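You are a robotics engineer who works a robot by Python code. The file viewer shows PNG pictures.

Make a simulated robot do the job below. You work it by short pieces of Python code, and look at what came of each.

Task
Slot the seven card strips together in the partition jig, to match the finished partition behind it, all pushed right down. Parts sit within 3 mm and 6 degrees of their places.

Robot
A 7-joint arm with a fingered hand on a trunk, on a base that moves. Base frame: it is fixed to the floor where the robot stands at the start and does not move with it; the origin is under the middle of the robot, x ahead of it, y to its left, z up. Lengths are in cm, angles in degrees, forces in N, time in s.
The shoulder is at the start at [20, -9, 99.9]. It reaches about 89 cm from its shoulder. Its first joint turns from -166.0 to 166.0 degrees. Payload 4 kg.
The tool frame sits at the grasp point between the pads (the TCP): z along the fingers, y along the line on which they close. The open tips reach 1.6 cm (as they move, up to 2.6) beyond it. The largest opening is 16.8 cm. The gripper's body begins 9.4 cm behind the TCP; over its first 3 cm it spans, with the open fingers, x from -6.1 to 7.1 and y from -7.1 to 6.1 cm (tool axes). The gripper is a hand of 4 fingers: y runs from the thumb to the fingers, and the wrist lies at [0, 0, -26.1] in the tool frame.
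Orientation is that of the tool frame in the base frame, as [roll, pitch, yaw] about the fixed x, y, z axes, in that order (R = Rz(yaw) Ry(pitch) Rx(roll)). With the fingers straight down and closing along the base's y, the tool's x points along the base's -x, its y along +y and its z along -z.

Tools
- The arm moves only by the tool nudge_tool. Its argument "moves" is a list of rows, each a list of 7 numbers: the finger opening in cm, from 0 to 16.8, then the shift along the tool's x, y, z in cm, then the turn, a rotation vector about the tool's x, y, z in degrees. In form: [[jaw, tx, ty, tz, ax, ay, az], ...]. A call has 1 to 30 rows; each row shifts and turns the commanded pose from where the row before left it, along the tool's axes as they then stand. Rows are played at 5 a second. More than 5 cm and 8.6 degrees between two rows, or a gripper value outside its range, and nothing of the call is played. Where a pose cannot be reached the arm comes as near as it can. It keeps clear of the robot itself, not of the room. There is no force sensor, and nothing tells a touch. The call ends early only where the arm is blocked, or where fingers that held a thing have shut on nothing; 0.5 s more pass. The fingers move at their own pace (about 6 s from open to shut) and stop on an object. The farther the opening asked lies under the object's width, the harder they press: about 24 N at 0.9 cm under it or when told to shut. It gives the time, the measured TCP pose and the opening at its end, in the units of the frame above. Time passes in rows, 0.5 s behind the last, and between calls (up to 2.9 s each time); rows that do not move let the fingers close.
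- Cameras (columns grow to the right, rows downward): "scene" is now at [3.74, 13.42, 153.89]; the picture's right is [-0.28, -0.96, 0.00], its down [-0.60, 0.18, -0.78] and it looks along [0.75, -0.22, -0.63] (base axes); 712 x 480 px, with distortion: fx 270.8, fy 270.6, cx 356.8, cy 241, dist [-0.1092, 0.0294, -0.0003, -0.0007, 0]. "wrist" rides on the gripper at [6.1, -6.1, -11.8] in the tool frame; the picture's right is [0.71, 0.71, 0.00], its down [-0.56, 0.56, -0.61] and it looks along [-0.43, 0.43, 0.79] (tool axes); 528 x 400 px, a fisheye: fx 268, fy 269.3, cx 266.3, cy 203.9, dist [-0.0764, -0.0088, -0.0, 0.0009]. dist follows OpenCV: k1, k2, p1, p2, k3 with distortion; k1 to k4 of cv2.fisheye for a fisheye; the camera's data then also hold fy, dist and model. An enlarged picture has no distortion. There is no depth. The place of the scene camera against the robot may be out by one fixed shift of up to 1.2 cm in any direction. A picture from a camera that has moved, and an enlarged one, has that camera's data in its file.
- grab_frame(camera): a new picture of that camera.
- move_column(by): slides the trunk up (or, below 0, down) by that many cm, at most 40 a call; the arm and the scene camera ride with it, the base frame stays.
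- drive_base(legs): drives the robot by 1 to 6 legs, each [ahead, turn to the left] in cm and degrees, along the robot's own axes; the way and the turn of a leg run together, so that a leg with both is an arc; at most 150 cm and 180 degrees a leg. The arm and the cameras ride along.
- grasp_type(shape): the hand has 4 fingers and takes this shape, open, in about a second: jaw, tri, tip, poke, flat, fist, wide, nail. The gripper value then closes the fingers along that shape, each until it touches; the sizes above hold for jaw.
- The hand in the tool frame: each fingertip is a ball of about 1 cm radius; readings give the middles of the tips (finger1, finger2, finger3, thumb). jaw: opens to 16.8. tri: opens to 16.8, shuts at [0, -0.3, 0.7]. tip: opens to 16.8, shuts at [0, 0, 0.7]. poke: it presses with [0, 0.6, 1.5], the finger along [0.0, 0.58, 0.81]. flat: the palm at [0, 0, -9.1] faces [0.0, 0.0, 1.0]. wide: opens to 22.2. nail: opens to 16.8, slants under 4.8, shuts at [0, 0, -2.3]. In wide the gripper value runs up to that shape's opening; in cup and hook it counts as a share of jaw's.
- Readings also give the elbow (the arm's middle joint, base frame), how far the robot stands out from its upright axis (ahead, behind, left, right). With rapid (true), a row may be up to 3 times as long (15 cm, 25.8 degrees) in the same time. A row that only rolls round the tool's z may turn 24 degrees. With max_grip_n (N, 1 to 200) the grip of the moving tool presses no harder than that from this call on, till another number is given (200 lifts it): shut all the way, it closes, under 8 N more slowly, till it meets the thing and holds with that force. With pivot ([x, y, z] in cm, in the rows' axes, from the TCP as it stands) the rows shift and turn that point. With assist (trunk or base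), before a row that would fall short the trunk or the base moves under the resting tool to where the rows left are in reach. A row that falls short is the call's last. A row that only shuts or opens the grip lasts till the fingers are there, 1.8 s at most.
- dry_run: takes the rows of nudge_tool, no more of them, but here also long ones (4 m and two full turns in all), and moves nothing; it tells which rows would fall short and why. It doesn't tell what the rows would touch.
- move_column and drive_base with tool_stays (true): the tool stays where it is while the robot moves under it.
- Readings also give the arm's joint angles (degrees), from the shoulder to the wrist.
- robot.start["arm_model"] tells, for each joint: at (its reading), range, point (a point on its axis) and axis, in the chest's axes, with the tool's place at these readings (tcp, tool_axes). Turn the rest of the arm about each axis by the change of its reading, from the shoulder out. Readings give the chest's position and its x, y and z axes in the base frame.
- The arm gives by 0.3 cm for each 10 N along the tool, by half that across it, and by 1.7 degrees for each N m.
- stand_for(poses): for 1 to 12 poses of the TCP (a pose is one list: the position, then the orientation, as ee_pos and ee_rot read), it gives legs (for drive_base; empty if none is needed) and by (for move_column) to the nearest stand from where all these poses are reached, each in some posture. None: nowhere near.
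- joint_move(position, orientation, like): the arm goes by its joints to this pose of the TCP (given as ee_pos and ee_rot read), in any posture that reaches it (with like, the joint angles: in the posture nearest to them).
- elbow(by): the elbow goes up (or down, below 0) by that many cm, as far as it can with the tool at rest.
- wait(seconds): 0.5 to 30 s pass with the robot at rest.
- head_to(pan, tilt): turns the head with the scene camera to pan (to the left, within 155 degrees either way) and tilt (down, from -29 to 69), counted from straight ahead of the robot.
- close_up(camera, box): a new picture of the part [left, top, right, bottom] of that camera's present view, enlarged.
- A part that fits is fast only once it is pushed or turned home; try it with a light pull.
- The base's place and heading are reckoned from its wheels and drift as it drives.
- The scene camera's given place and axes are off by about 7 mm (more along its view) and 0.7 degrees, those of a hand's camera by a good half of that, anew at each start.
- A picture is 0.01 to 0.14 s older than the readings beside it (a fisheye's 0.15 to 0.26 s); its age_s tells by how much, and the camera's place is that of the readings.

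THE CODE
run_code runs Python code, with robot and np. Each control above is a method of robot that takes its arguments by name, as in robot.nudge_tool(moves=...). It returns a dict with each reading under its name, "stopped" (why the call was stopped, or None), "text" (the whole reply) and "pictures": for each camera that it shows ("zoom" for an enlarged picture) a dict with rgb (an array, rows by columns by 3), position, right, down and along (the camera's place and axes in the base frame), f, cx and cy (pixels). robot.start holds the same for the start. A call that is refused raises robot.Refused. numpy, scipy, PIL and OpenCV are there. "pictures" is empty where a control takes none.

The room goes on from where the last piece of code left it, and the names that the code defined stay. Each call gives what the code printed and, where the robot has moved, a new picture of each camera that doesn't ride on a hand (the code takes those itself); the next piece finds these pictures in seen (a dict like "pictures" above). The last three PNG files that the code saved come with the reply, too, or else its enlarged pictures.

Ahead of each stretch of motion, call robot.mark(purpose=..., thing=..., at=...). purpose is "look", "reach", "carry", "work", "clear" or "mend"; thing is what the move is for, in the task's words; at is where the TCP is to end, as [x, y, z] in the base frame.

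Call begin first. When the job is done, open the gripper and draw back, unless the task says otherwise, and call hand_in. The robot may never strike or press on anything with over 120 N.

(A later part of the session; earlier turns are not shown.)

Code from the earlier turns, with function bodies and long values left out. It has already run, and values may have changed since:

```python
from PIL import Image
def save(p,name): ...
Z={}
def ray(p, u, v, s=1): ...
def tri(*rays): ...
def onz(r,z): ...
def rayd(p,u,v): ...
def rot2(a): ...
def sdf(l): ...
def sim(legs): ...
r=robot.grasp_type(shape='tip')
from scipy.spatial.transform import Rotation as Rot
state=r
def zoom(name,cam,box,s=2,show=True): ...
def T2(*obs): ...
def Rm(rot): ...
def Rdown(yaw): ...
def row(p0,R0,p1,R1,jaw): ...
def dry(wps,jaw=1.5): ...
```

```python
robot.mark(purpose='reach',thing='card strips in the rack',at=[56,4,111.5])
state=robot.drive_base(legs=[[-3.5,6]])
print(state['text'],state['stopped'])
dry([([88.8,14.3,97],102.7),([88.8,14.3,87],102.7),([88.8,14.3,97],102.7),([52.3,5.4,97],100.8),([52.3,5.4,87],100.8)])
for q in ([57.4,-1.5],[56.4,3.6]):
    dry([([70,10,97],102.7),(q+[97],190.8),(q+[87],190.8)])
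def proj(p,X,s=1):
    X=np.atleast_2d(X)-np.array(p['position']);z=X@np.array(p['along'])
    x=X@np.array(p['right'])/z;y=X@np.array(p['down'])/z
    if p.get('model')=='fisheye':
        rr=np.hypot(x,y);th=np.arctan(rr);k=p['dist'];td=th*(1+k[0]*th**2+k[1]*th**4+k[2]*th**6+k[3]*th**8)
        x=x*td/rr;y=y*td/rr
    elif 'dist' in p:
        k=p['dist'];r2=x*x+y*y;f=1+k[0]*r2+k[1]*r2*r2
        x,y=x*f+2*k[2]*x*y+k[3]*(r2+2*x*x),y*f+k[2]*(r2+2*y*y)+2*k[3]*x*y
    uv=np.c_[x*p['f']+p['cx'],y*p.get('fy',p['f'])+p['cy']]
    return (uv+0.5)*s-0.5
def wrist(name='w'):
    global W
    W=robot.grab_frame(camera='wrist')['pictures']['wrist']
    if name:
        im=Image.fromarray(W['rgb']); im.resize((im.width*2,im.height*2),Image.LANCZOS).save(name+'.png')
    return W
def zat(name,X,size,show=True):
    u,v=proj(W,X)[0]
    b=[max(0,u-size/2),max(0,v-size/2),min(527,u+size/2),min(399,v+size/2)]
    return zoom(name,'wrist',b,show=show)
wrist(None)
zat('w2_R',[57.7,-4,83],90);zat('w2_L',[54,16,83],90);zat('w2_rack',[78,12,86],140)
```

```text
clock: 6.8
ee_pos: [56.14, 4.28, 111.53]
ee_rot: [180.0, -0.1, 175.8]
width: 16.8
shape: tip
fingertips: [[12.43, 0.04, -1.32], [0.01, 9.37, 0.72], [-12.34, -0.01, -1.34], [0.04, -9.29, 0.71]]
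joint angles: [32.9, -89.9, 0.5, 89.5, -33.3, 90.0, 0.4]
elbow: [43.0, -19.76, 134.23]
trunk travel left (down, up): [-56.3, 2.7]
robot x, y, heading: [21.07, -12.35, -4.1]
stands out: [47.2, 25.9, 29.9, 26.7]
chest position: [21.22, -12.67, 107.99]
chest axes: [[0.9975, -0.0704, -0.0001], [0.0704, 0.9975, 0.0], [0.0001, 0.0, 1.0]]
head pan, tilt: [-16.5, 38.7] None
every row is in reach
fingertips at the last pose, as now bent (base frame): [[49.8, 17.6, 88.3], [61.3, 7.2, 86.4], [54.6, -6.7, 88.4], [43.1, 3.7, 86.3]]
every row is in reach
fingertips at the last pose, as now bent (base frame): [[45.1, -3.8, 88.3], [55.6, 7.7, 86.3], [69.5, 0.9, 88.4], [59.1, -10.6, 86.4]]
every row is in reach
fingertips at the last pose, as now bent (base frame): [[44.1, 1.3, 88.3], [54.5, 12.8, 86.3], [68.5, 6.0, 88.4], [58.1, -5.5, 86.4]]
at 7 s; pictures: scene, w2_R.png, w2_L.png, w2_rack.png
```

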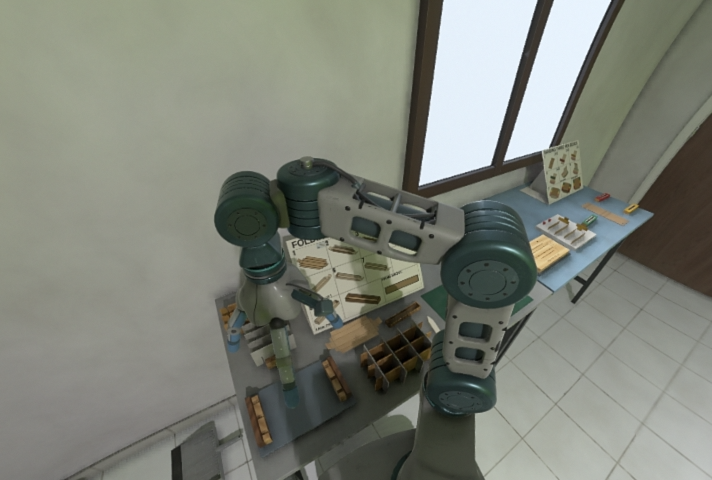

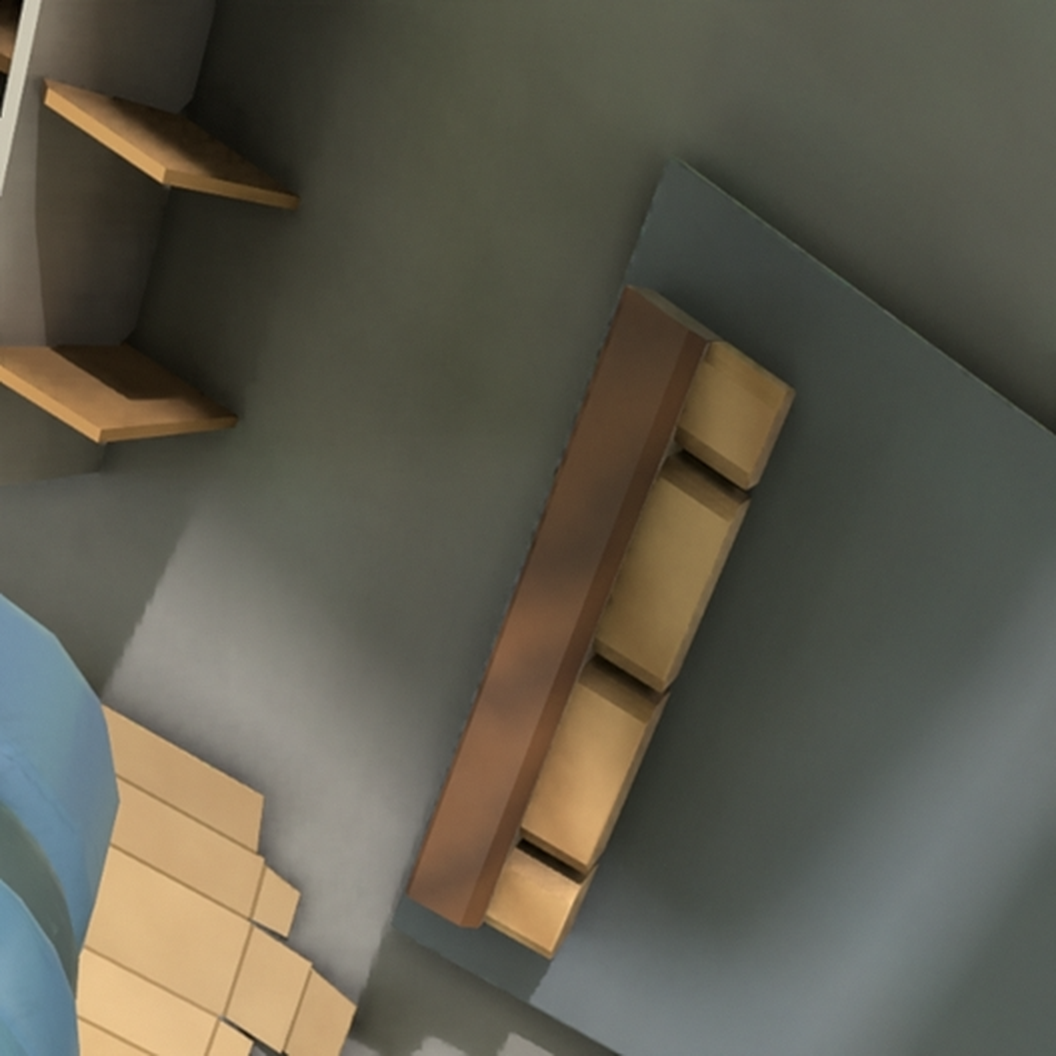

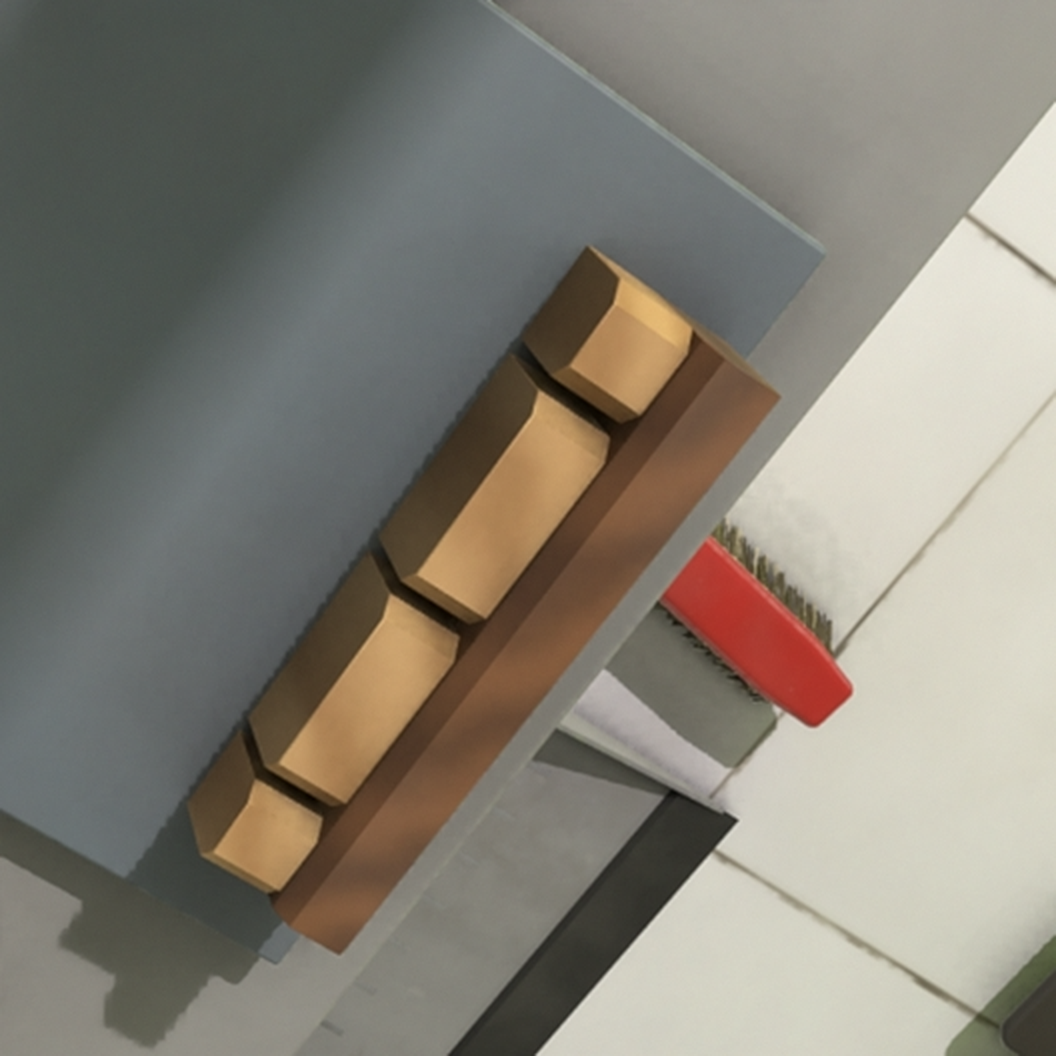

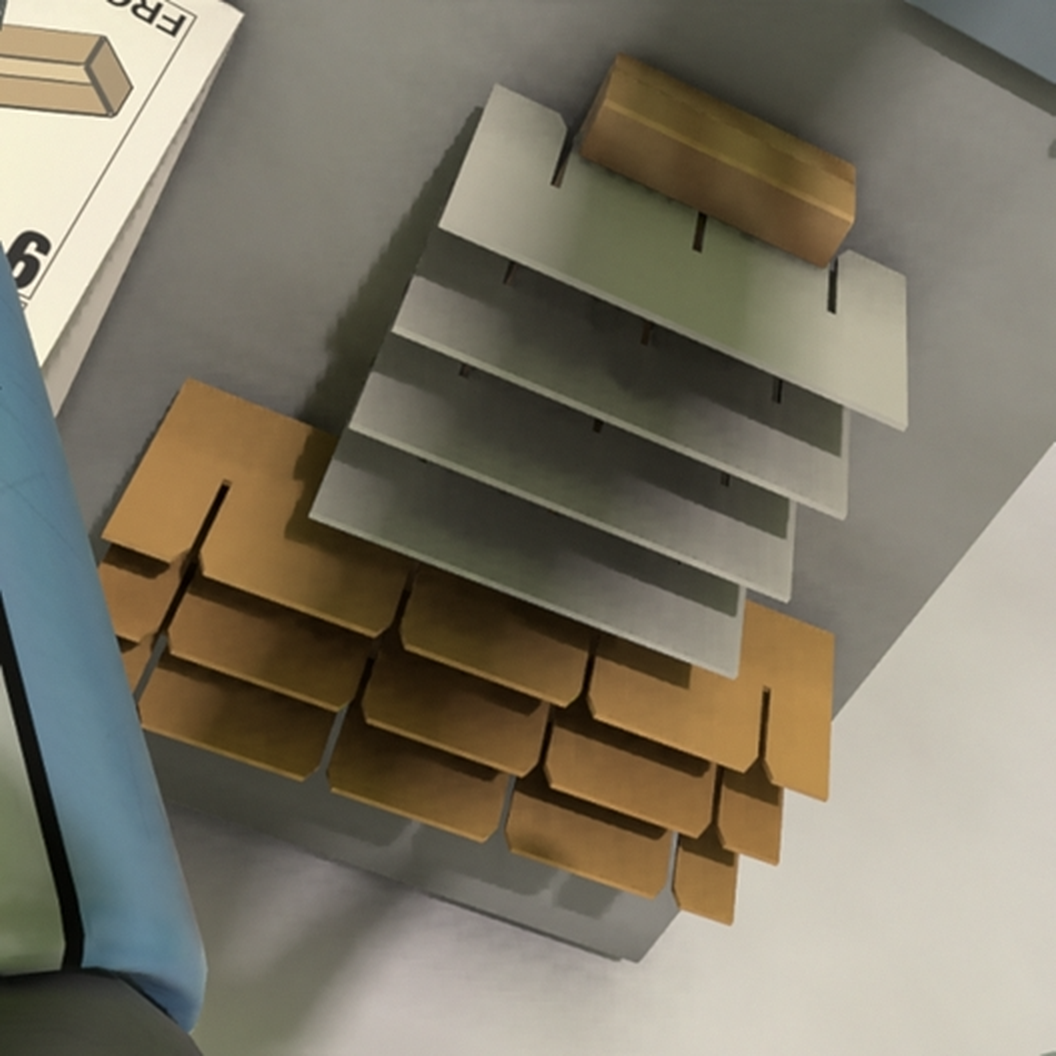

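```python
print(onz(ray(Z['w1_rack'],243,66,2),80.5),onz(ray(Z['w2_rack'],243,14,2),80.5))
print('scene0',onz(ray(Z['rack'],940,575,2),81.5),onz(ray(Z['rack'],751,233,2),81.5),onz(ray(Z['rack'],736,211,2),89),onz(ray(Z['rack'],697,160,2),89))
for h in (87.5,88):
    for a,b in [((439,228),(906,430)),((391,331),(846,519)),((349,428),(789,602)),((309,517),(737,677)),((102,539),(828,800))]:
        A=onz(ray(Z['w2_rack'],*a,2),h);B=onz(ray(Z['w2_rack'],*b,2),h);d=B-A
        print(A,(A+B)/2,np.linalg.norm(d).round(2),np.degrees(np.arctan2(d[1],d[0])).round(2))
zoom('s2_sign','scene',[255,225,385,345]);wrist('w');
zoom('s2_jig','scene',[235,345,365,460],show=False);
```

```text
[74.01 -1.57 80.5 ] [74.14 -1.63 80.5 ]
scene0 [72.32 -3.89 81.5 ] [90.73 -1.86 81.5 ] [82.96 -0.05 89.  ] [85.95  0.61 89.  ]
[71.81  4.26 87.5 ] [70.48 10.13 87.5 ] 12.04 102.72
[74.94  4.9  87.5 ] [73.61 10.8  87.5 ] 12.1 102.64
[78.08  5.61 87.5 ] [76.77 11.5  87.5 ] 12.07 102.55
[81.23  6.29 87.5 ] [79.89 12.16 87.5 ] 12.05 102.85
[85.37  2.62 87.5 ] [83.06 12.86 87.5 ] 21.0 102.74
[71.49  4.18 88.  ] [70.18  9.97 88.  ] 11.88 102.72
[74.58  4.81 88.  ] [73.27 10.63 88.  ] 11.93 102.64
[77.68  5.51 88.  ] [76.39 11.32 88.  ] 11.9 102.55
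[80.78  6.18 88.  ] [79.46 11.97 88.  ] 11.88 102.85
[84.87  2.56 88.  ] [82.59 12.66 88.  ] 20.71 102.74
at 7 s; pictures: s2_sign.png, w.png
```

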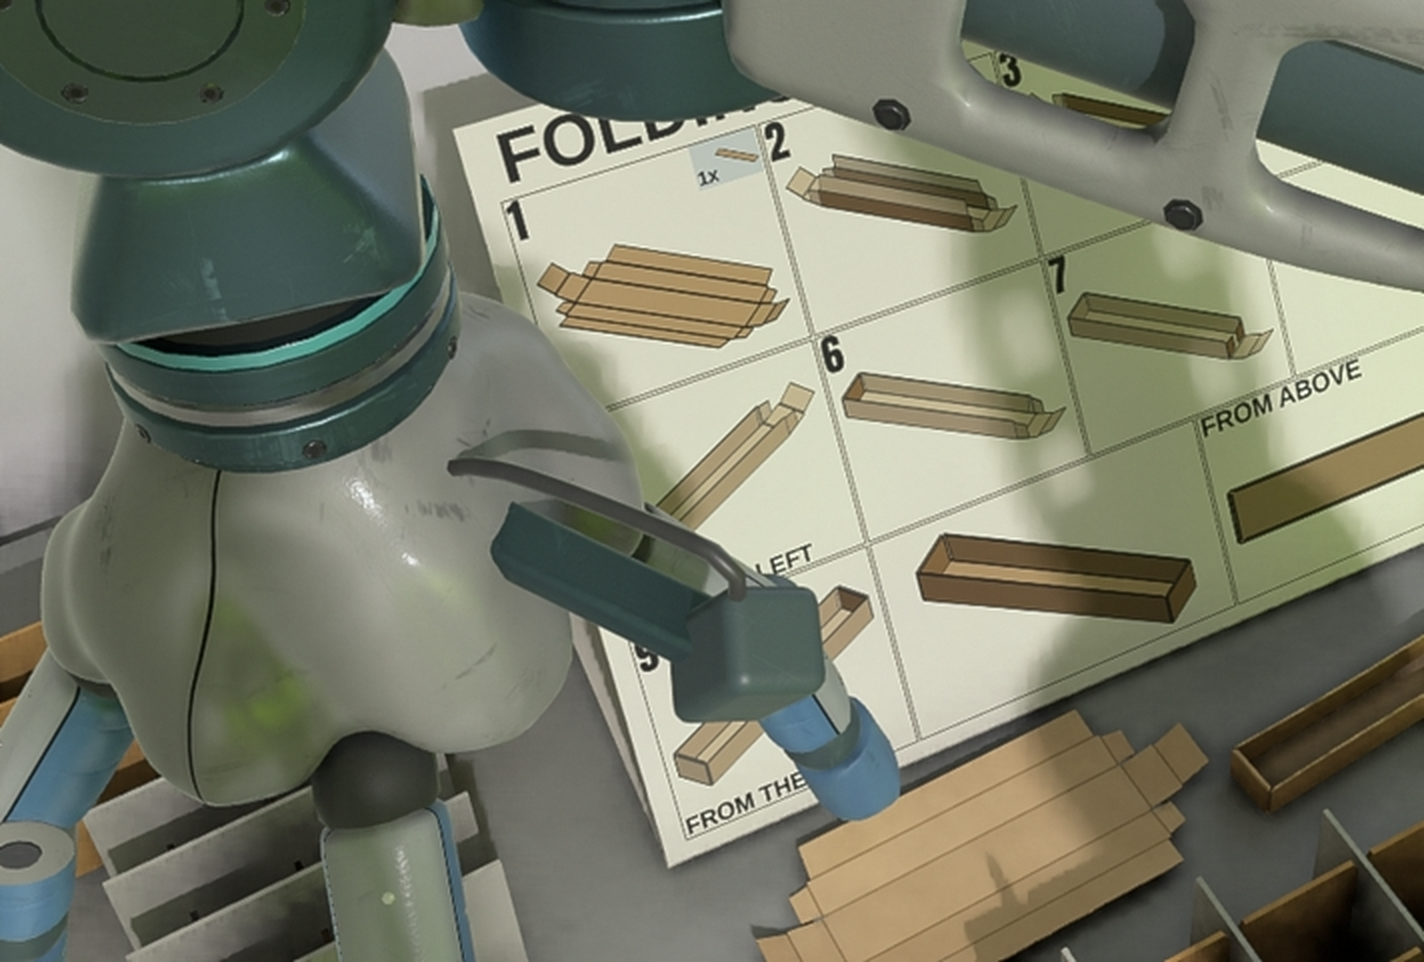

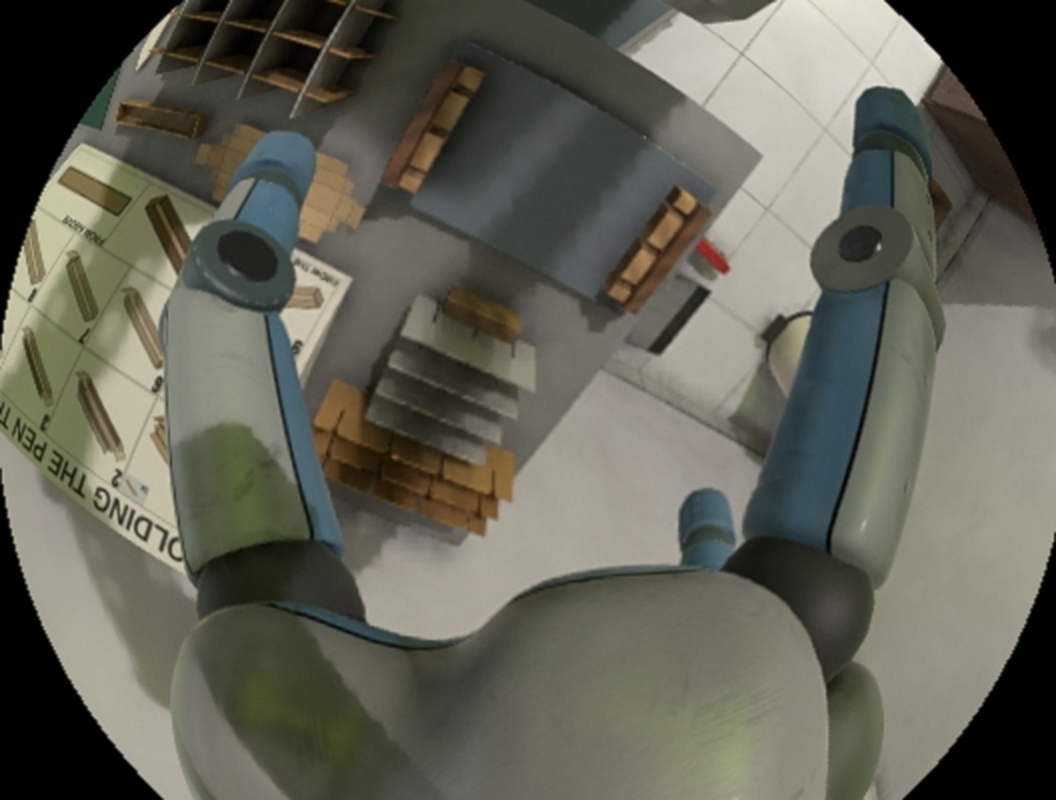

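```python
from scipy.spatial.transform import Slerp
cmd_p=np.array(state['ee_pos'],float);cmd_R=Rdown(175.9)
def play(poses,jaws,**kw):
    global cmd_p,cmd_R,state
    if np.isscalar(jaws): jaws=[jaws]*len(poses)
    rows=[];p,R=cmd_p,cmd_R
    for (q,Q),j in zip(poses,jaws):
        rows.append(row(p,R,q,Q,j));p,R=np.array(q,float),Q
    state=robot.nudge_tool(moves=rows,**kw)
    cmd_p,cmd_R=p,R
    e=Rot.from_matrix(Rm(state['ee_rot'])@R.T).as_rotvec(degrees=True)
    print('t',state['clock'],'stopped',state['stopped'],'pos',state['ee_pos'],'rot',state['ee_rot'],'w',state['width'],'err',np.array(state['ee_pos'])-p,e)
    print('  tips',state['fingertips'],'q',state['joint angles'],'chest z',state['chest position'][2])
    return state
def ease(t): t=np.clip(t,0,1);return t*t*(3-2*t)
def bez(P,t):
    P=[np.array(x,float) for x in P]
    while len(P)>1: P=[a+(b-a)*t for a,b in zip(P[:-1],P[1:])]
    return P[0]
def slerp(A,B,t): return A@Rot.from_rotvec(Rot.from_matrix(A.T@B).as_rotvec()*t).as_matrix()
def signclear(poses):
    out=[]
    for q,Q in poses:
        f=q+Q@np.array([-12.4,0,-1.3]); 
        dy=f[1]-(-1.6+(f[0]-74.1)*0.16)-1.1
        dx=(74.1+np.clip((f[2]-80.5)/28.5,0,1)*9.2)-f[0]-1.1
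        out.append(max(dx,dy))
    return np.array(out)
goal=np.array([82.1,15.6,95]);N=20
poses=[(bez([cmd_p,[66,14,109],[80,15.6,104],goal],ease(i/N)),slerp(cmd_R,Rdown(102.7),ease(i/N/0.8))) for i in range(1,N+1)]
print(signclear(poses))
robot.mark(purpose='reach',thing='first long card strip',at=[82.3,14.1,87.5])
play(poses+[poses[-1]]*2,1.3)
wrist('w');
```

```text
[13.49 12.92 12.04 10.92  9.63  8.23  6.8   5.41  3.82  3.2   2.96  2.76  2.62  2.52  2.44  2.39  2.35  2.32  2.29  2.29]
t 11.2 stopped None pos [81.94, 15.61, 94.89] rot [-179.7, 0.1, 102.7] w 1.33 err [-0.16  0.01 -0.11] [-0.16  0.27 -0.  ]
  tips [[12.43, 0.04, -1.32], [0.0, 1.51, 0.59], [-12.43, 0.03, -1.16], [-0.02, -1.56, 0.68]] q [11.1, -55.7, 49.2, 50.3, -0.3, 80.8, 28.0] chest z 108.0
at 11 s; pictures: scene, w.png
```

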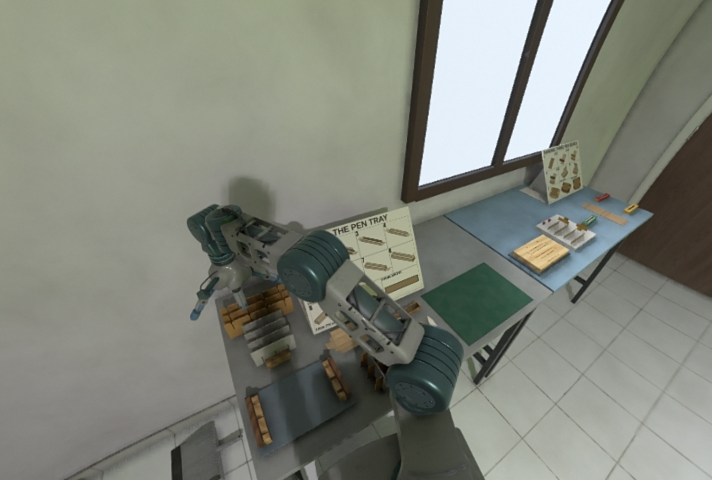

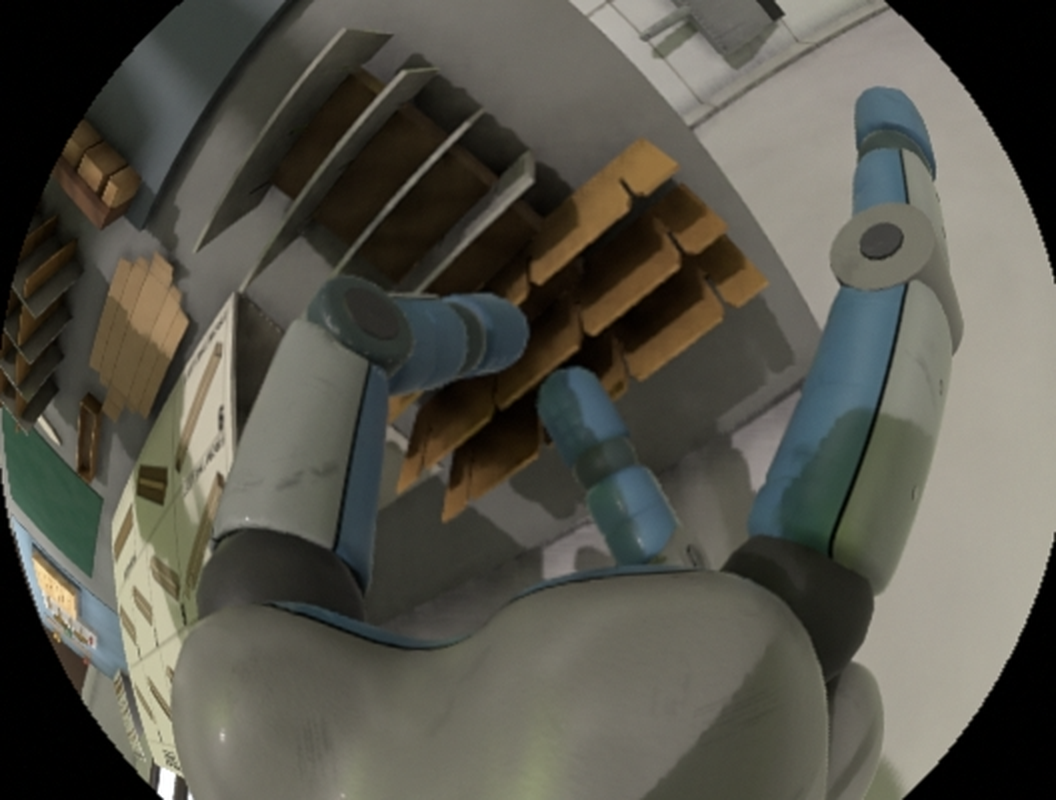

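```python
zoom('w3_a','wrist',[275,55,400,180]);zoom('w3_tips','wrist',[215,130,335,250]);zoom('s3_hand','scene',[185,255,305,345]);
zoom('w3_b','wrist',[160,5,285,130],show=False);zoom('w3_c','wrist',[180,180,270,270],show=False);zoom('w3_d','wrist',[80,90,180,190],show=False);zoom('w3_sign','wrist',[70,280,130,399],show=False);
zoom('s3_jig','scene',[235,345,365,460],show=False);zoom('s3_rack','scene',[210,280,320,375],show=False);
```

```text
at 11 s; pictures: w3_a.png, w3_tips.png, s3_hand.png
```

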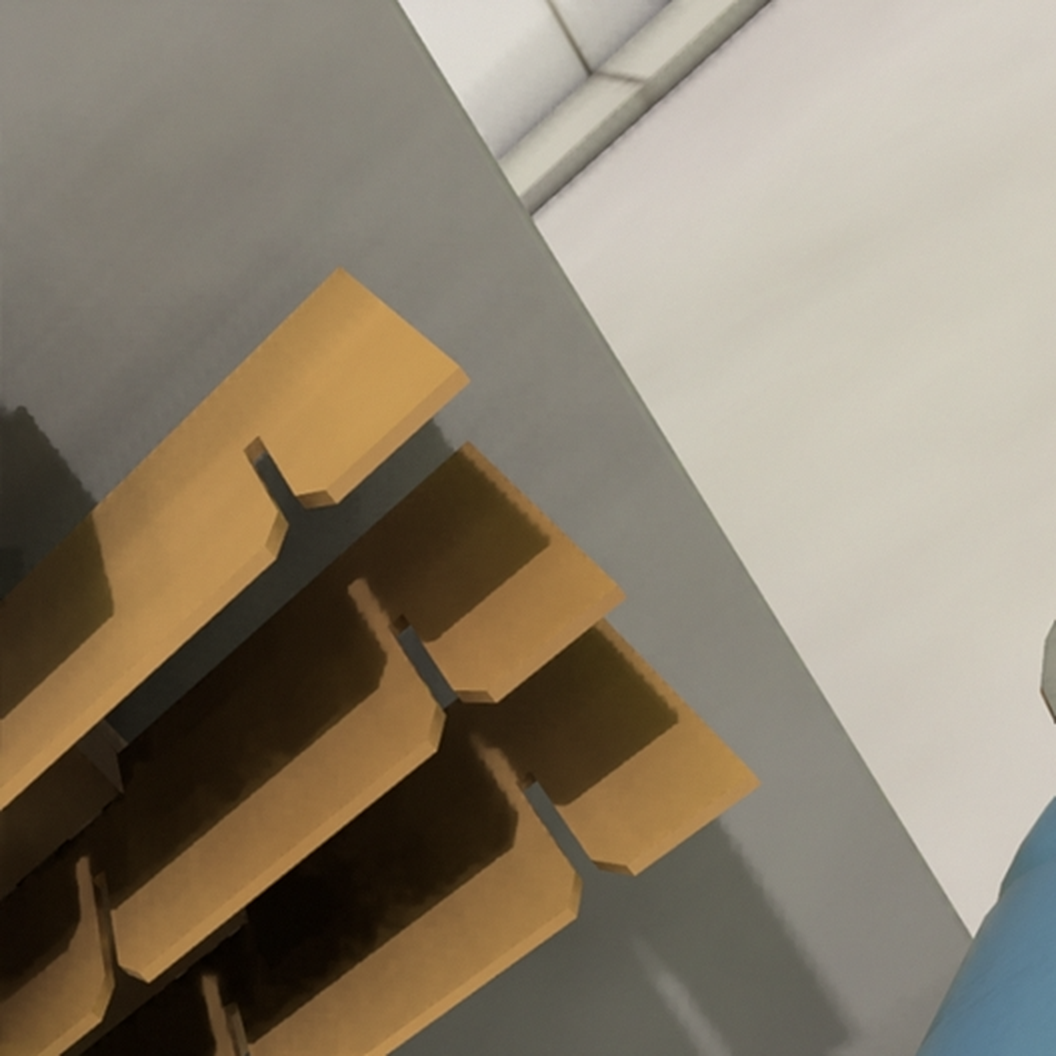

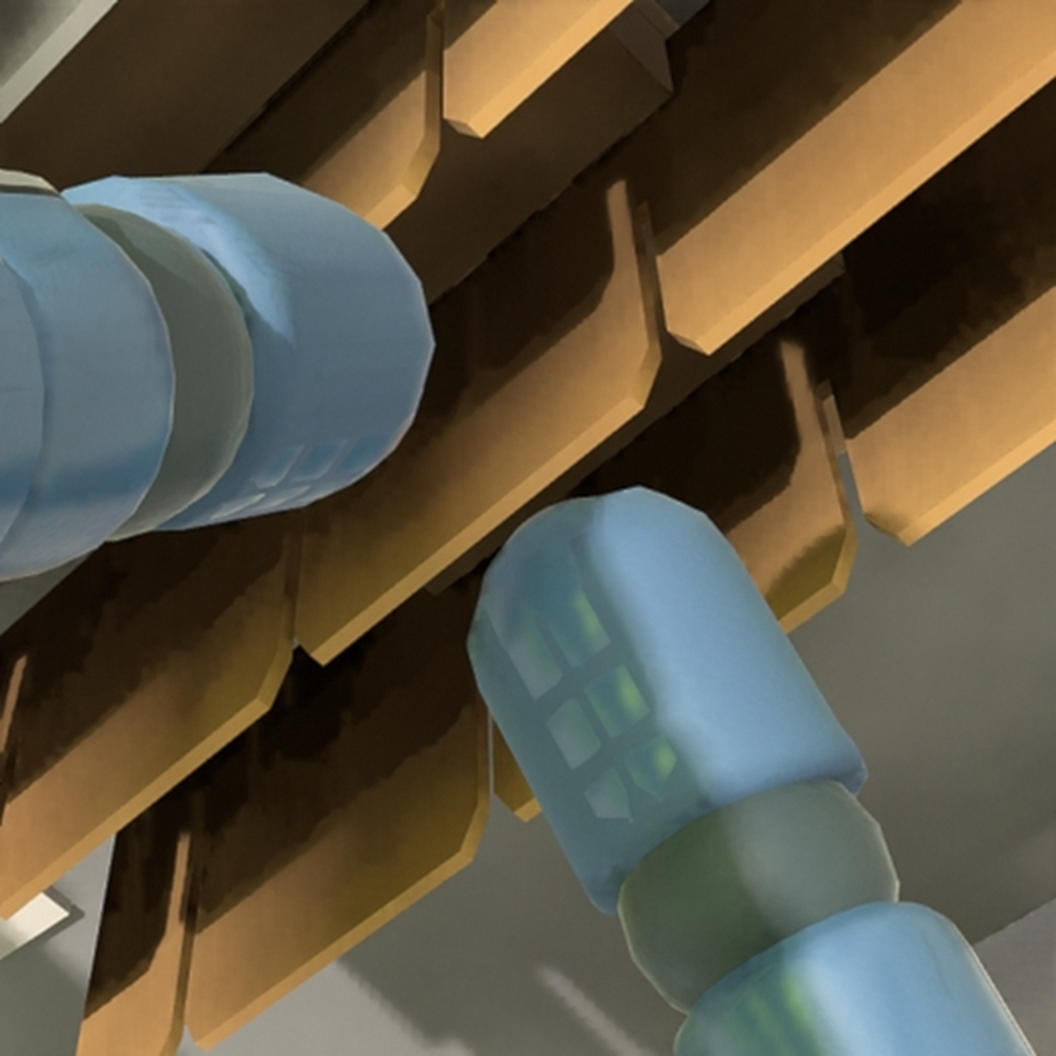

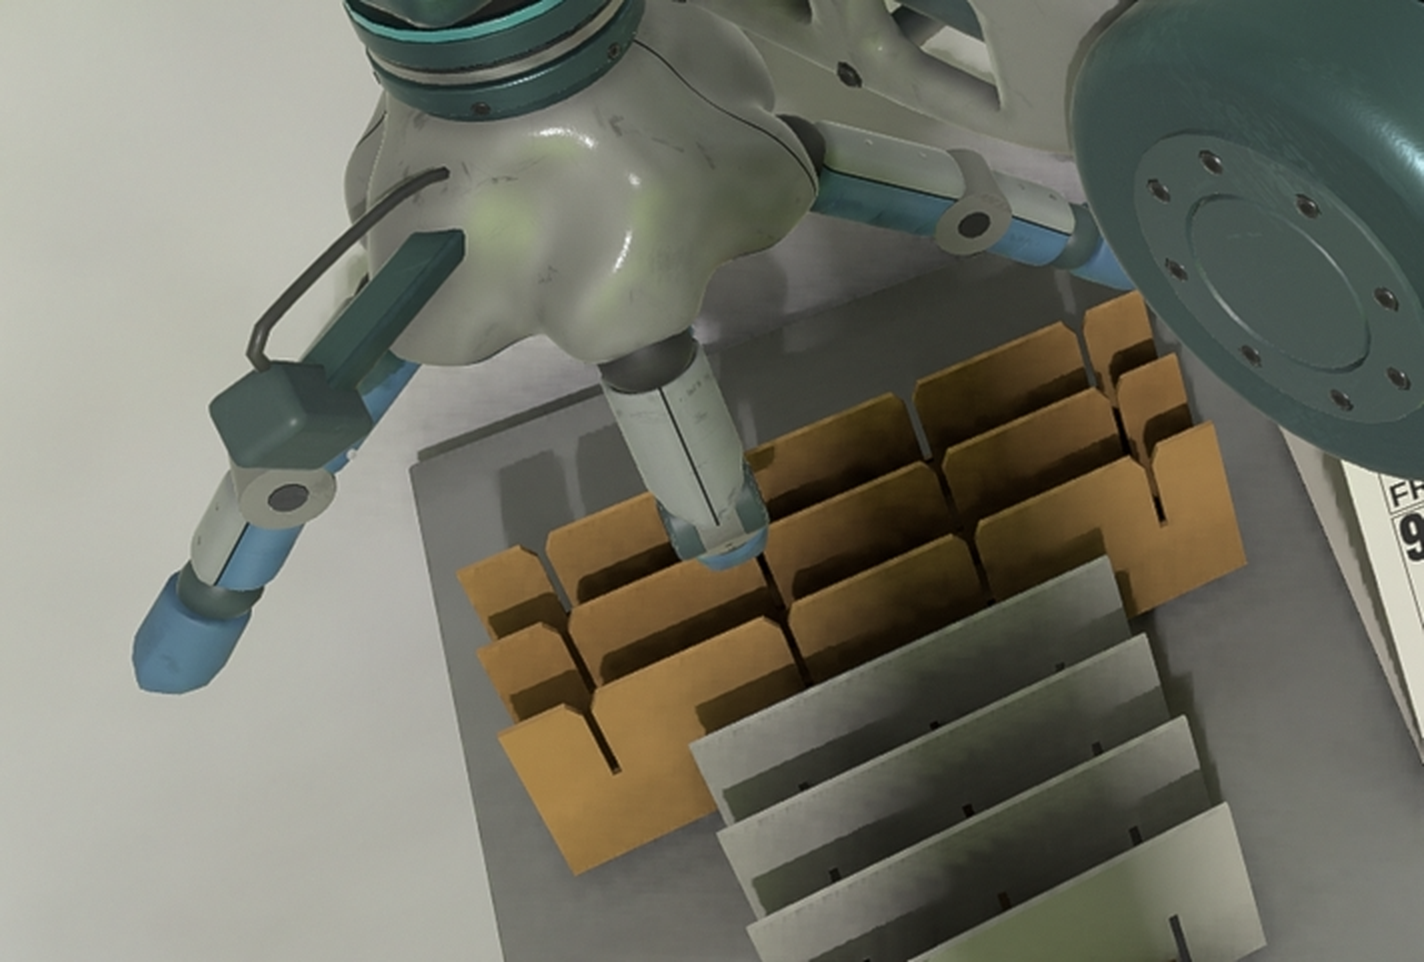

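```python
def show(n,s=2):
    im=Image.fromarray(Z[n]['rgb']); im.resize((im.width*s,im.height*s),Image.LANCZOS).save(n+'.png')
for n in ('w3_b','w3_c','w3_d'): show(n)
```

```text
at 11 s; pictures: w3_b.png, w3_c.png, w3_d.png
```

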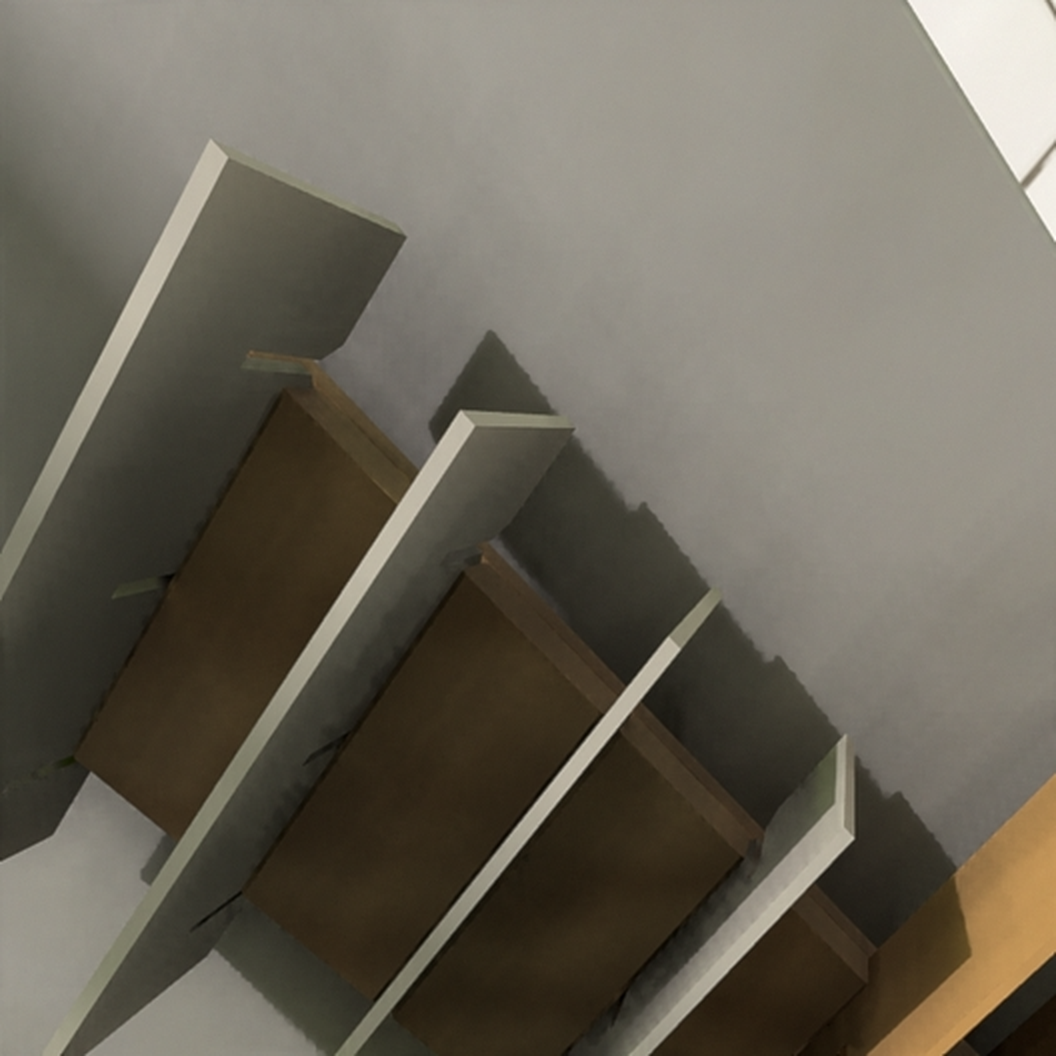

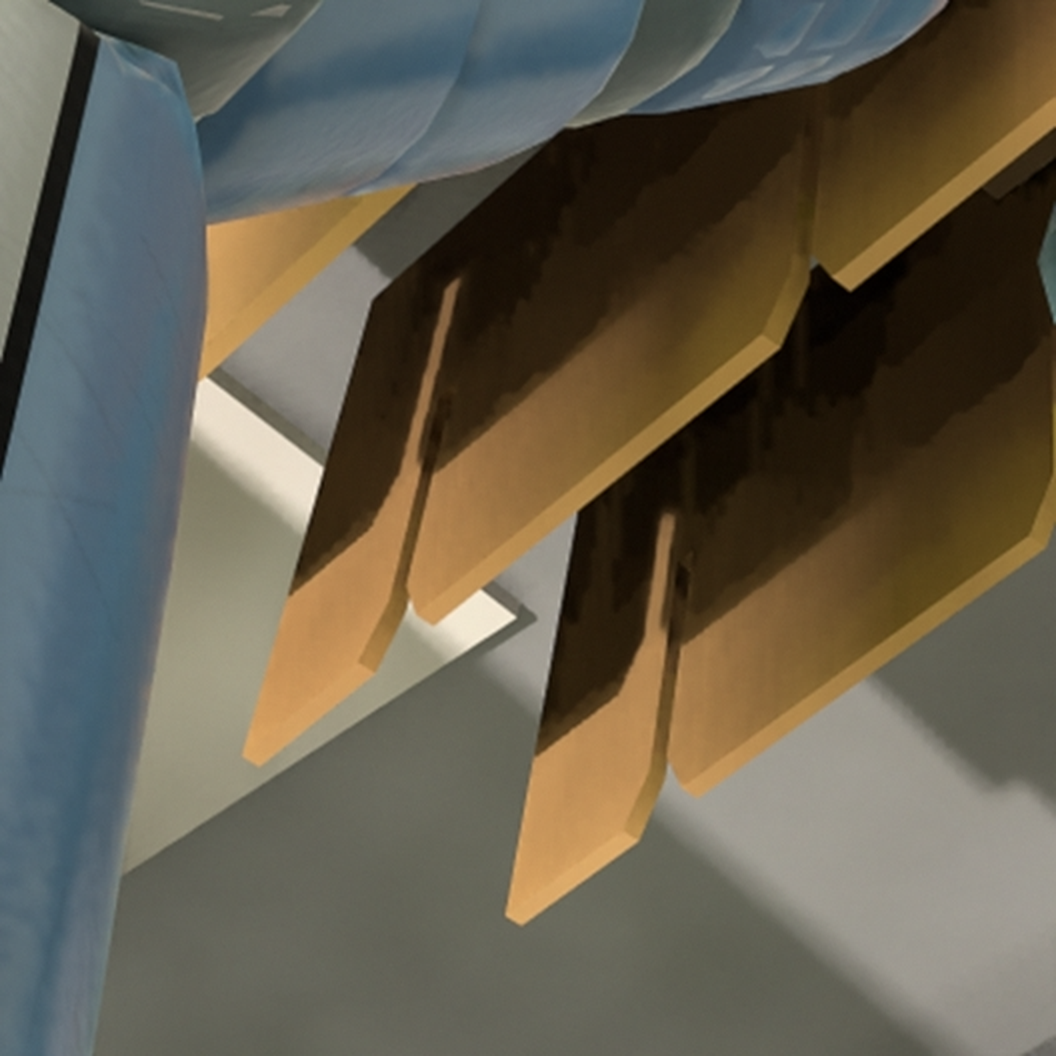

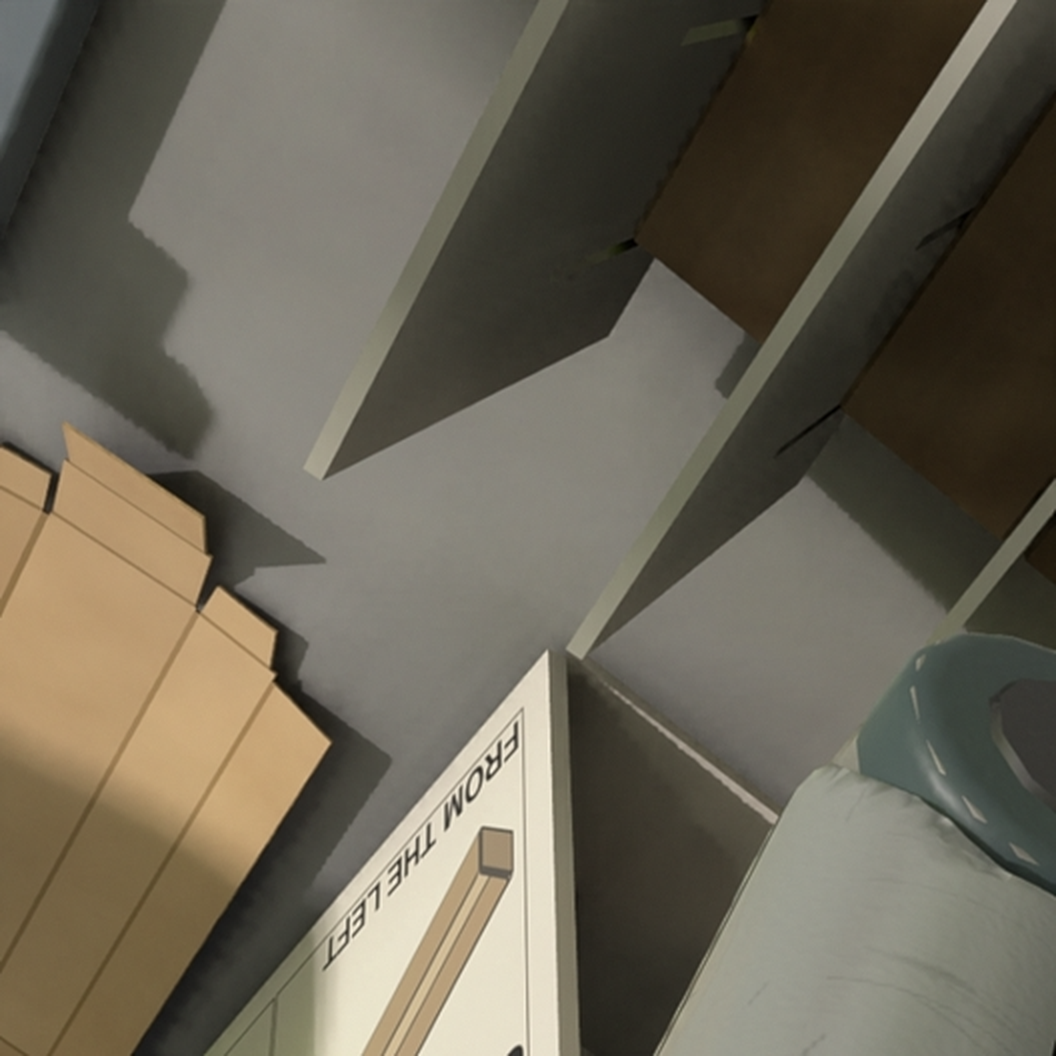

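```python
from scipy.optimize import least_squares
# parameter store: name -> (value, prior mean, prior sigma)
P={}
def par(n,v,s,m=None): P[n]=[np.atleast_1d(np.array(v,float)),np.atleast_1d(np.array(v if m is None else m,float)),np.ones(np.size(v))*s]
par('he_t',[0,0,0],0.4);par('he_r',[0,0,0],0.4);par('fs',0,0.003)
par('th',0.25,0.1);par('H',6.5,1);par('Ls',12,1);par('Ll',21,1);par('pl',5.2,0.5);par('ps',3.74,0.5);par('mo',0.55,0.3)
for i in range(7):
    par(f's{i}',[70.3+3.11*i,10+0.68*i,87.8,102.7,0,0],np.array([3,3,3,3,1.0,0.1]))
par('jig',[56,6,81.25,100.8],3)
for n,v in dict(sw=0.33,ch=0.4,ht=2.6,bi=9,bs=10.6,bo=12,hs=3.2,ha=5.5).items(): par(n,v,1)
def view(n,st=0.035,sr=0.07): par('v'+n,np.zeros(6),np.array([st,st,max(0.035,st/3),0.07,0.07,sr]))
view('w0',1.0,1.0);view('w1',0.25,0.25);view('w2');view('w3')
def frame(s):
    # strip frame: x along the strip (left), y = towards the robot (near), z up; origin top middle
    return np.array(s[:3]),Rm([s[4],s[5],s[3]]) if len(s)>4 else Rm([0,0,s[3]])
def g(V,n): return V[n][0]
def spt(V,key,u,side,top,long):
    L=g(V,'Ll') if long else g(V,'Ls')
    if u=='L':x=L/2
    elif u=='R':x=-L/2
    else: x=u[0]*(g(V,'pl') if long else g(V,'ps'))+u[1]*g(V,'mo')
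    o,R=frame(V[key]);return o+R@np.array([x,-side*g(V,'th')/2,0 if top else -g(V,'H')])
def S(i,u,side,top): return lambda V:spt(V,f's{i}',u,side,top,i>=4)
def J(a,b,z):
    ca,cb,cz=[compile(e,'','eval') for e in (a,b,z)]
    def f(V):
        d={k:v[0] for k,v in V.items() if len(v)==1}
        o,R=frame(V['jig']);return o+R@np.array([eval(cb,d),-eval(ca,d),eval(cz,d)])
    return f
def cam(V,n):
    p=Z[n] if isinstance(n,str) else n
    C=np.c_[p['right'],p['down'],p['along']];o=np.array(p['position'],float)
    o=o+C@V['he_t'];C=C@Rot.from_rotvec(V['he_r'],degrees=True).as_matrix()
    if isinstance(n,str):
        vn='v'+({'wj':'w0'}.get(n) or n.split('_')[0])
        if vn in V: o=o+V[vn][:3];C=Rot.from_rotvec(V[vn][3:],degrees=True).as_matrix()@C
    q=dict(p);q.update(position=o,right=C[:,0],down=C[:,1],along=C[:,2],f=p['f']*(1+g(V,'fs')))
    return q
OBS=[]
def add(n,L):
    for f,uv in L: OBS.append((n,f,np.array(uv,float)))
add('w3_b',[(S(0,'L',-1,1),(211,139)),(S(0,'L',1,1),(228,155)),(S(0,'L',1,0),(406,237)),(S(1,'L',-1,1),(461,409)),(S(1,'L',1,1),(474,425)),(S(1,'L',1,0),(575,429)),
 (S(2,'L',-1,1),(669,636)),(S(2,'L',1,1),(681,649)),(S(2,'L',-1,0),(712,588)),(S(2,'L',1,0),(721,597)),(S(3,'L',-1,1),(842,826)),(S(3,'L',1,1),(854,837)),(S(3,'L',-1,0),(845,733)),(S(3,'L',1,0),(854,742))])
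add('w3_d',[(S(0,'R',-1,1),(304,467)),(S(0,'R',1,1),(323,480)),(S(0,'R',1,0),(609,335)),(S(1,'R',-1,1),(566,648)),(S(1,'R',1,1),(582,659)),(S(1,'R',1,0),(805,476))])
add('w3_a',[(S(4,'L',1,1),(470,380)),(S(4,'L',-1,0),(339,267)),(S(5,'L',1,1),(626,597)),(S(5,'L',-1,0),(467,442)),(S(6,'L',1,1),(761,783)),
 (S(4,(1.5,1),1,1),(334,505)),(S(4,(1.5,-1),1,1),(274,559)),(S(5,(1.5,1),1,1),(495,702)),(S(5,(1.5,-1),1,1),(437,751)),(S(5,(.5,1),1,1),(147,983)),(S(6,(1.5,1),1,1),(635,876)),(S(6,(1.5,-1),1,1),(576,918))])
add('w3_tips',[(S(4,(.5,1),1,1),(482,139)),(S(4,(.5,-1),1,1),(416,199)),(S(5,(.5,1),1,1),(708,355)),(S(5,(.5,-1),1,1),(644,407)),(S(5,(-.5,1),1,1),(323,666)),(S(5,(-.5,-1),1,1),(268,709)),(S(6,(.5,1),1,1),(909,546)),(S(6,(.5,-1),1,1),(843,593)),(S(6,(-.5,1),1,1),(526,822)),(S(6,(-.5,-1),1,1),(473,860))])
add('w3_c',[(S(5,'R',1,1),(258,767)),(S(5,'R',-1,1),(243,756)),(S(5,'R',-1,0),(372,300)),(S(5,(-1.5,1),1,1),(434,625)),(S(5,(-1.5,-1),1,1),(374,672)),(S(6,'R',1,1),(521,926)),(S(6,'R',-1,1),(505,915)),(S(6,(-1.5,1),1,1),(698,798)),(S(6,(-1.5,-1),1,1),(638,840))])
for n,tops,bots in [('w2_rack',[((439,228),(906,430)),((391,331),(846,519)),((349,428),(789,602)),((309,517),(737,677)),((102,539),(828,800)),(None,(778,864)),(None,(732,925))],{0:((495,85),(907,277)),4:((187,379),(834,634))}),
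  ('w1_rack',[((495,261),(990,437)),((444,379),(923,541)),((398,485),(861,637)),((356,585),(803,724)),((140,628),(899,851)),((111,717),(846,924)),((84,798),(796,993))],{0:((511,113),(949,280)),4:((192,459),(871,675))})]:
    for i,(a,b) in enumerate(tops):
        if a: add(n,[(S(i,'R',1,1),a)])
        add(n,[(S(i,'L',1,1),b)])
    for i,(a,b) in bots.items(): add(n,[(S(i,'R',-1,0),a),(S(i,'L',-1,0),b)])
AB=['-ha','-ps-sw/2','-ps+sw/2','-sw/2','sw/2','ps-sw/2','ps+sw/2','ha']
AT=['-ha+ch','-ps-sw/2-ch','-ps+sw/2+ch','-sw/2-ch','sw/2+ch','ps-sw/2-ch','ps+sw/2+ch','ha-ch']
add('w1_L',list(zip([J(a,'bi','0') for a in AB],[(541,233),(475,335),(467,348),(336,551),(328,563),(206,743),(200,754),(146,830)])))
add('w1_L',list(zip([J(a,'bi','ht') for a in AT],[(592,279),(546,347),(509,401),(392,569),(359,617),(256,769),(225,810),(188,869)])))
add('w1_L',[(J('-ha','bo','hs'),(762,351)),(J('ha','bo','hs'),(316,957))])
add('w2_L',list(zip([J(a,'bi','0') for a in AB],[(589,246),(522,341),(514,352),(380,540),(372,551),(248,717),(243,727),(188,803)])))
add('w2_L',list(zip([J(a,'bi','ht') for a in AT],[(615,303),(568,367),(530,417),(414,574),(382,619),(280,759),(251,797),(212,849)])))
add('w2_L',[(J('-ha','bo','hs'),(780,397)),(J('ha','bo','hs'),(339,954))])
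add('w2_R',[(J('-ha','-bo','hs'),(627,286)),(J('ha','-bo','hs'),(408,896)),(J('-ha','-bi','0'),(795,391))])
add('w1_R',[(J('-ha','-bo','hs'),(567,160)),(J('ha','-bo','hs'),(302,947))])
add('wj',[(J('-ha','bi','0'),(626,515)),(J('-ha','bo','hs'),(699,624)),(J('ha','bo','hs'),(535,941)),(J('-ha','bo','0'),(732,578)),(J('-ha','bs','0'),(679,546))])
def cur(): return {k:v[0] for k,v in P.items()}
def solve(keys=None,obs=None,sig=1.5,verbose=True,extra=None):
    keys=keys or list(P);obs=obs if obs is not None else OBS
    x0=np.concatenate([P[k][0] for k in keys]);m=np.concatenate([P[k][1] for k in keys]);s=np.concatenate([P[k][2] for k in keys])
    def un(x):
        V=cur();i=0
        for k in keys: n=len(P[k][0]);V[k]=x[i:i+n];i+=n
        return V
    def res(x):
        V=un(x);cs={n:cam(V,n) for n in set(o[0] for o in obs)}
        r=[(proj(cs[n],f(V),2)[0]-uv)/sig for n,f,uv in obs]
        return np.concatenate(r+[(x-m)/s]+([extra(V)] if extra else []))
    o=least_squares(res,x0,loss='soft_l1',f_scale=2.0,x_scale=np.minimum(s,0.3))
    V=un(o.x);sd=un(np.sqrt(np.diag(np.linalg.inv(o.jac.T@o.jac))))
    for k in keys:
        P[k][0]=V[k].copy()
        if verbose: print(k,np.round(V[k],3).tolist(),'+-',sd[k])
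    r=o.fun[:2*len(obs)].reshape(-1,2)*sig
    print('rms',np.sqrt((r**2).mean()))
    for (n,f,uv),e in zip(obs,r):
        if np.linalg.norm(e)>4.5: print('  big',n,uv,e)
def samez(V):
    z=np.array([V[f's{i}'][2] for i in range(7)]);return (z-z.mean())/0.01
solve(extra=samez)
```

```text
he_t [-0.102, 0.038, 0.026] +- [0.15 0.26 0.31]
he_r [0.117, 0.154, 0.113] +- [0.07 0.21 0.27]
fs [-0.0] +- [0.]
th [0.197] +- [0.01]
H [6.955] +- [0.04]
Ls [11.901] +- [0.06]
Ll [20.77] +- [0.1]
pl [5.461] +- [0.03]
ps [3.748] +- [0.02]
mo [0.426] +- [0.]
s0 [70.16, 10.007, 87.835, 102.361, -0.1, 0.029] +- [0.12 0.11 0.39 0.35 0.14 0.08]
s1 [73.258, 10.675, 87.831, 102.36, -0.24, -0.048] +- [0.12 0.1  0.39 0.35 0.21 0.09]
s2 [76.361, 11.334, 87.834, 102.207, -0.026, 0.134] +- [0.13 0.1  0.39 0.39 0.2  0.11]
s3 [79.459, 12.014, 87.83, 102.379, -0.152, -0.001] +- [0.13 0.11 0.39 0.39 0.21 0.09]
s4 [82.61, 12.683, 87.83, 102.468, -0.214, 0.035] +- [0.14 0.12 0.39 0.35 0.19 0.08]
s5 [85.694, 13.36, 87.832, 102.277, -0.106, 0.036] +- [0.14 0.12 0.39 0.34 0.17 0.07]
s6 [88.806, 14.041, 87.834, 102.242, -0.113, 0.042] +- [0.15 0.14 0.39 0.35 0.99 0.08]
jig [56.173, 6.225, 80.817, 100.421] +- [0.14 0.15 0.43 0.34]
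sw [0.231] +- [0.01]
ch [0.307] +- [0.01]
ht [2.401] +- [0.03]
bi [8.975] +- [0.05]
bs [10.423] +- [0.07]
bo [11.845] +- [0.07]
hs [3.015] +- [0.05]
ha [5.551] +- [0.03]
vw0 [-0.001, 0.255, -0.089, -0.015, 0.004, 0.055] +- [0.2  0.21 0.18 0.07 0.07 0.25]
vw1 [0.213, 0.017, -0.028, -0.009, -0.01, -0.202] +- [0.08 0.07 0.05 0.06 0.06 0.07]
vw2 [-0.003, -0.001, 0.006, 0.036, -0.036, -0.029] +- [0.03 0.03 0.03 0.06 0.06 0.06]
vw3 [-0.001, -0.0, -0.001, 0.044, 0.025, 0.045] +- [0.03 0.03 0.03 0.06 0.06 0.06]
rms 1.3087850019085463
  big w3_d [805. 476.] [-5.18  8.12]
at 11 s; pictures: none, as the robot has not moved
```

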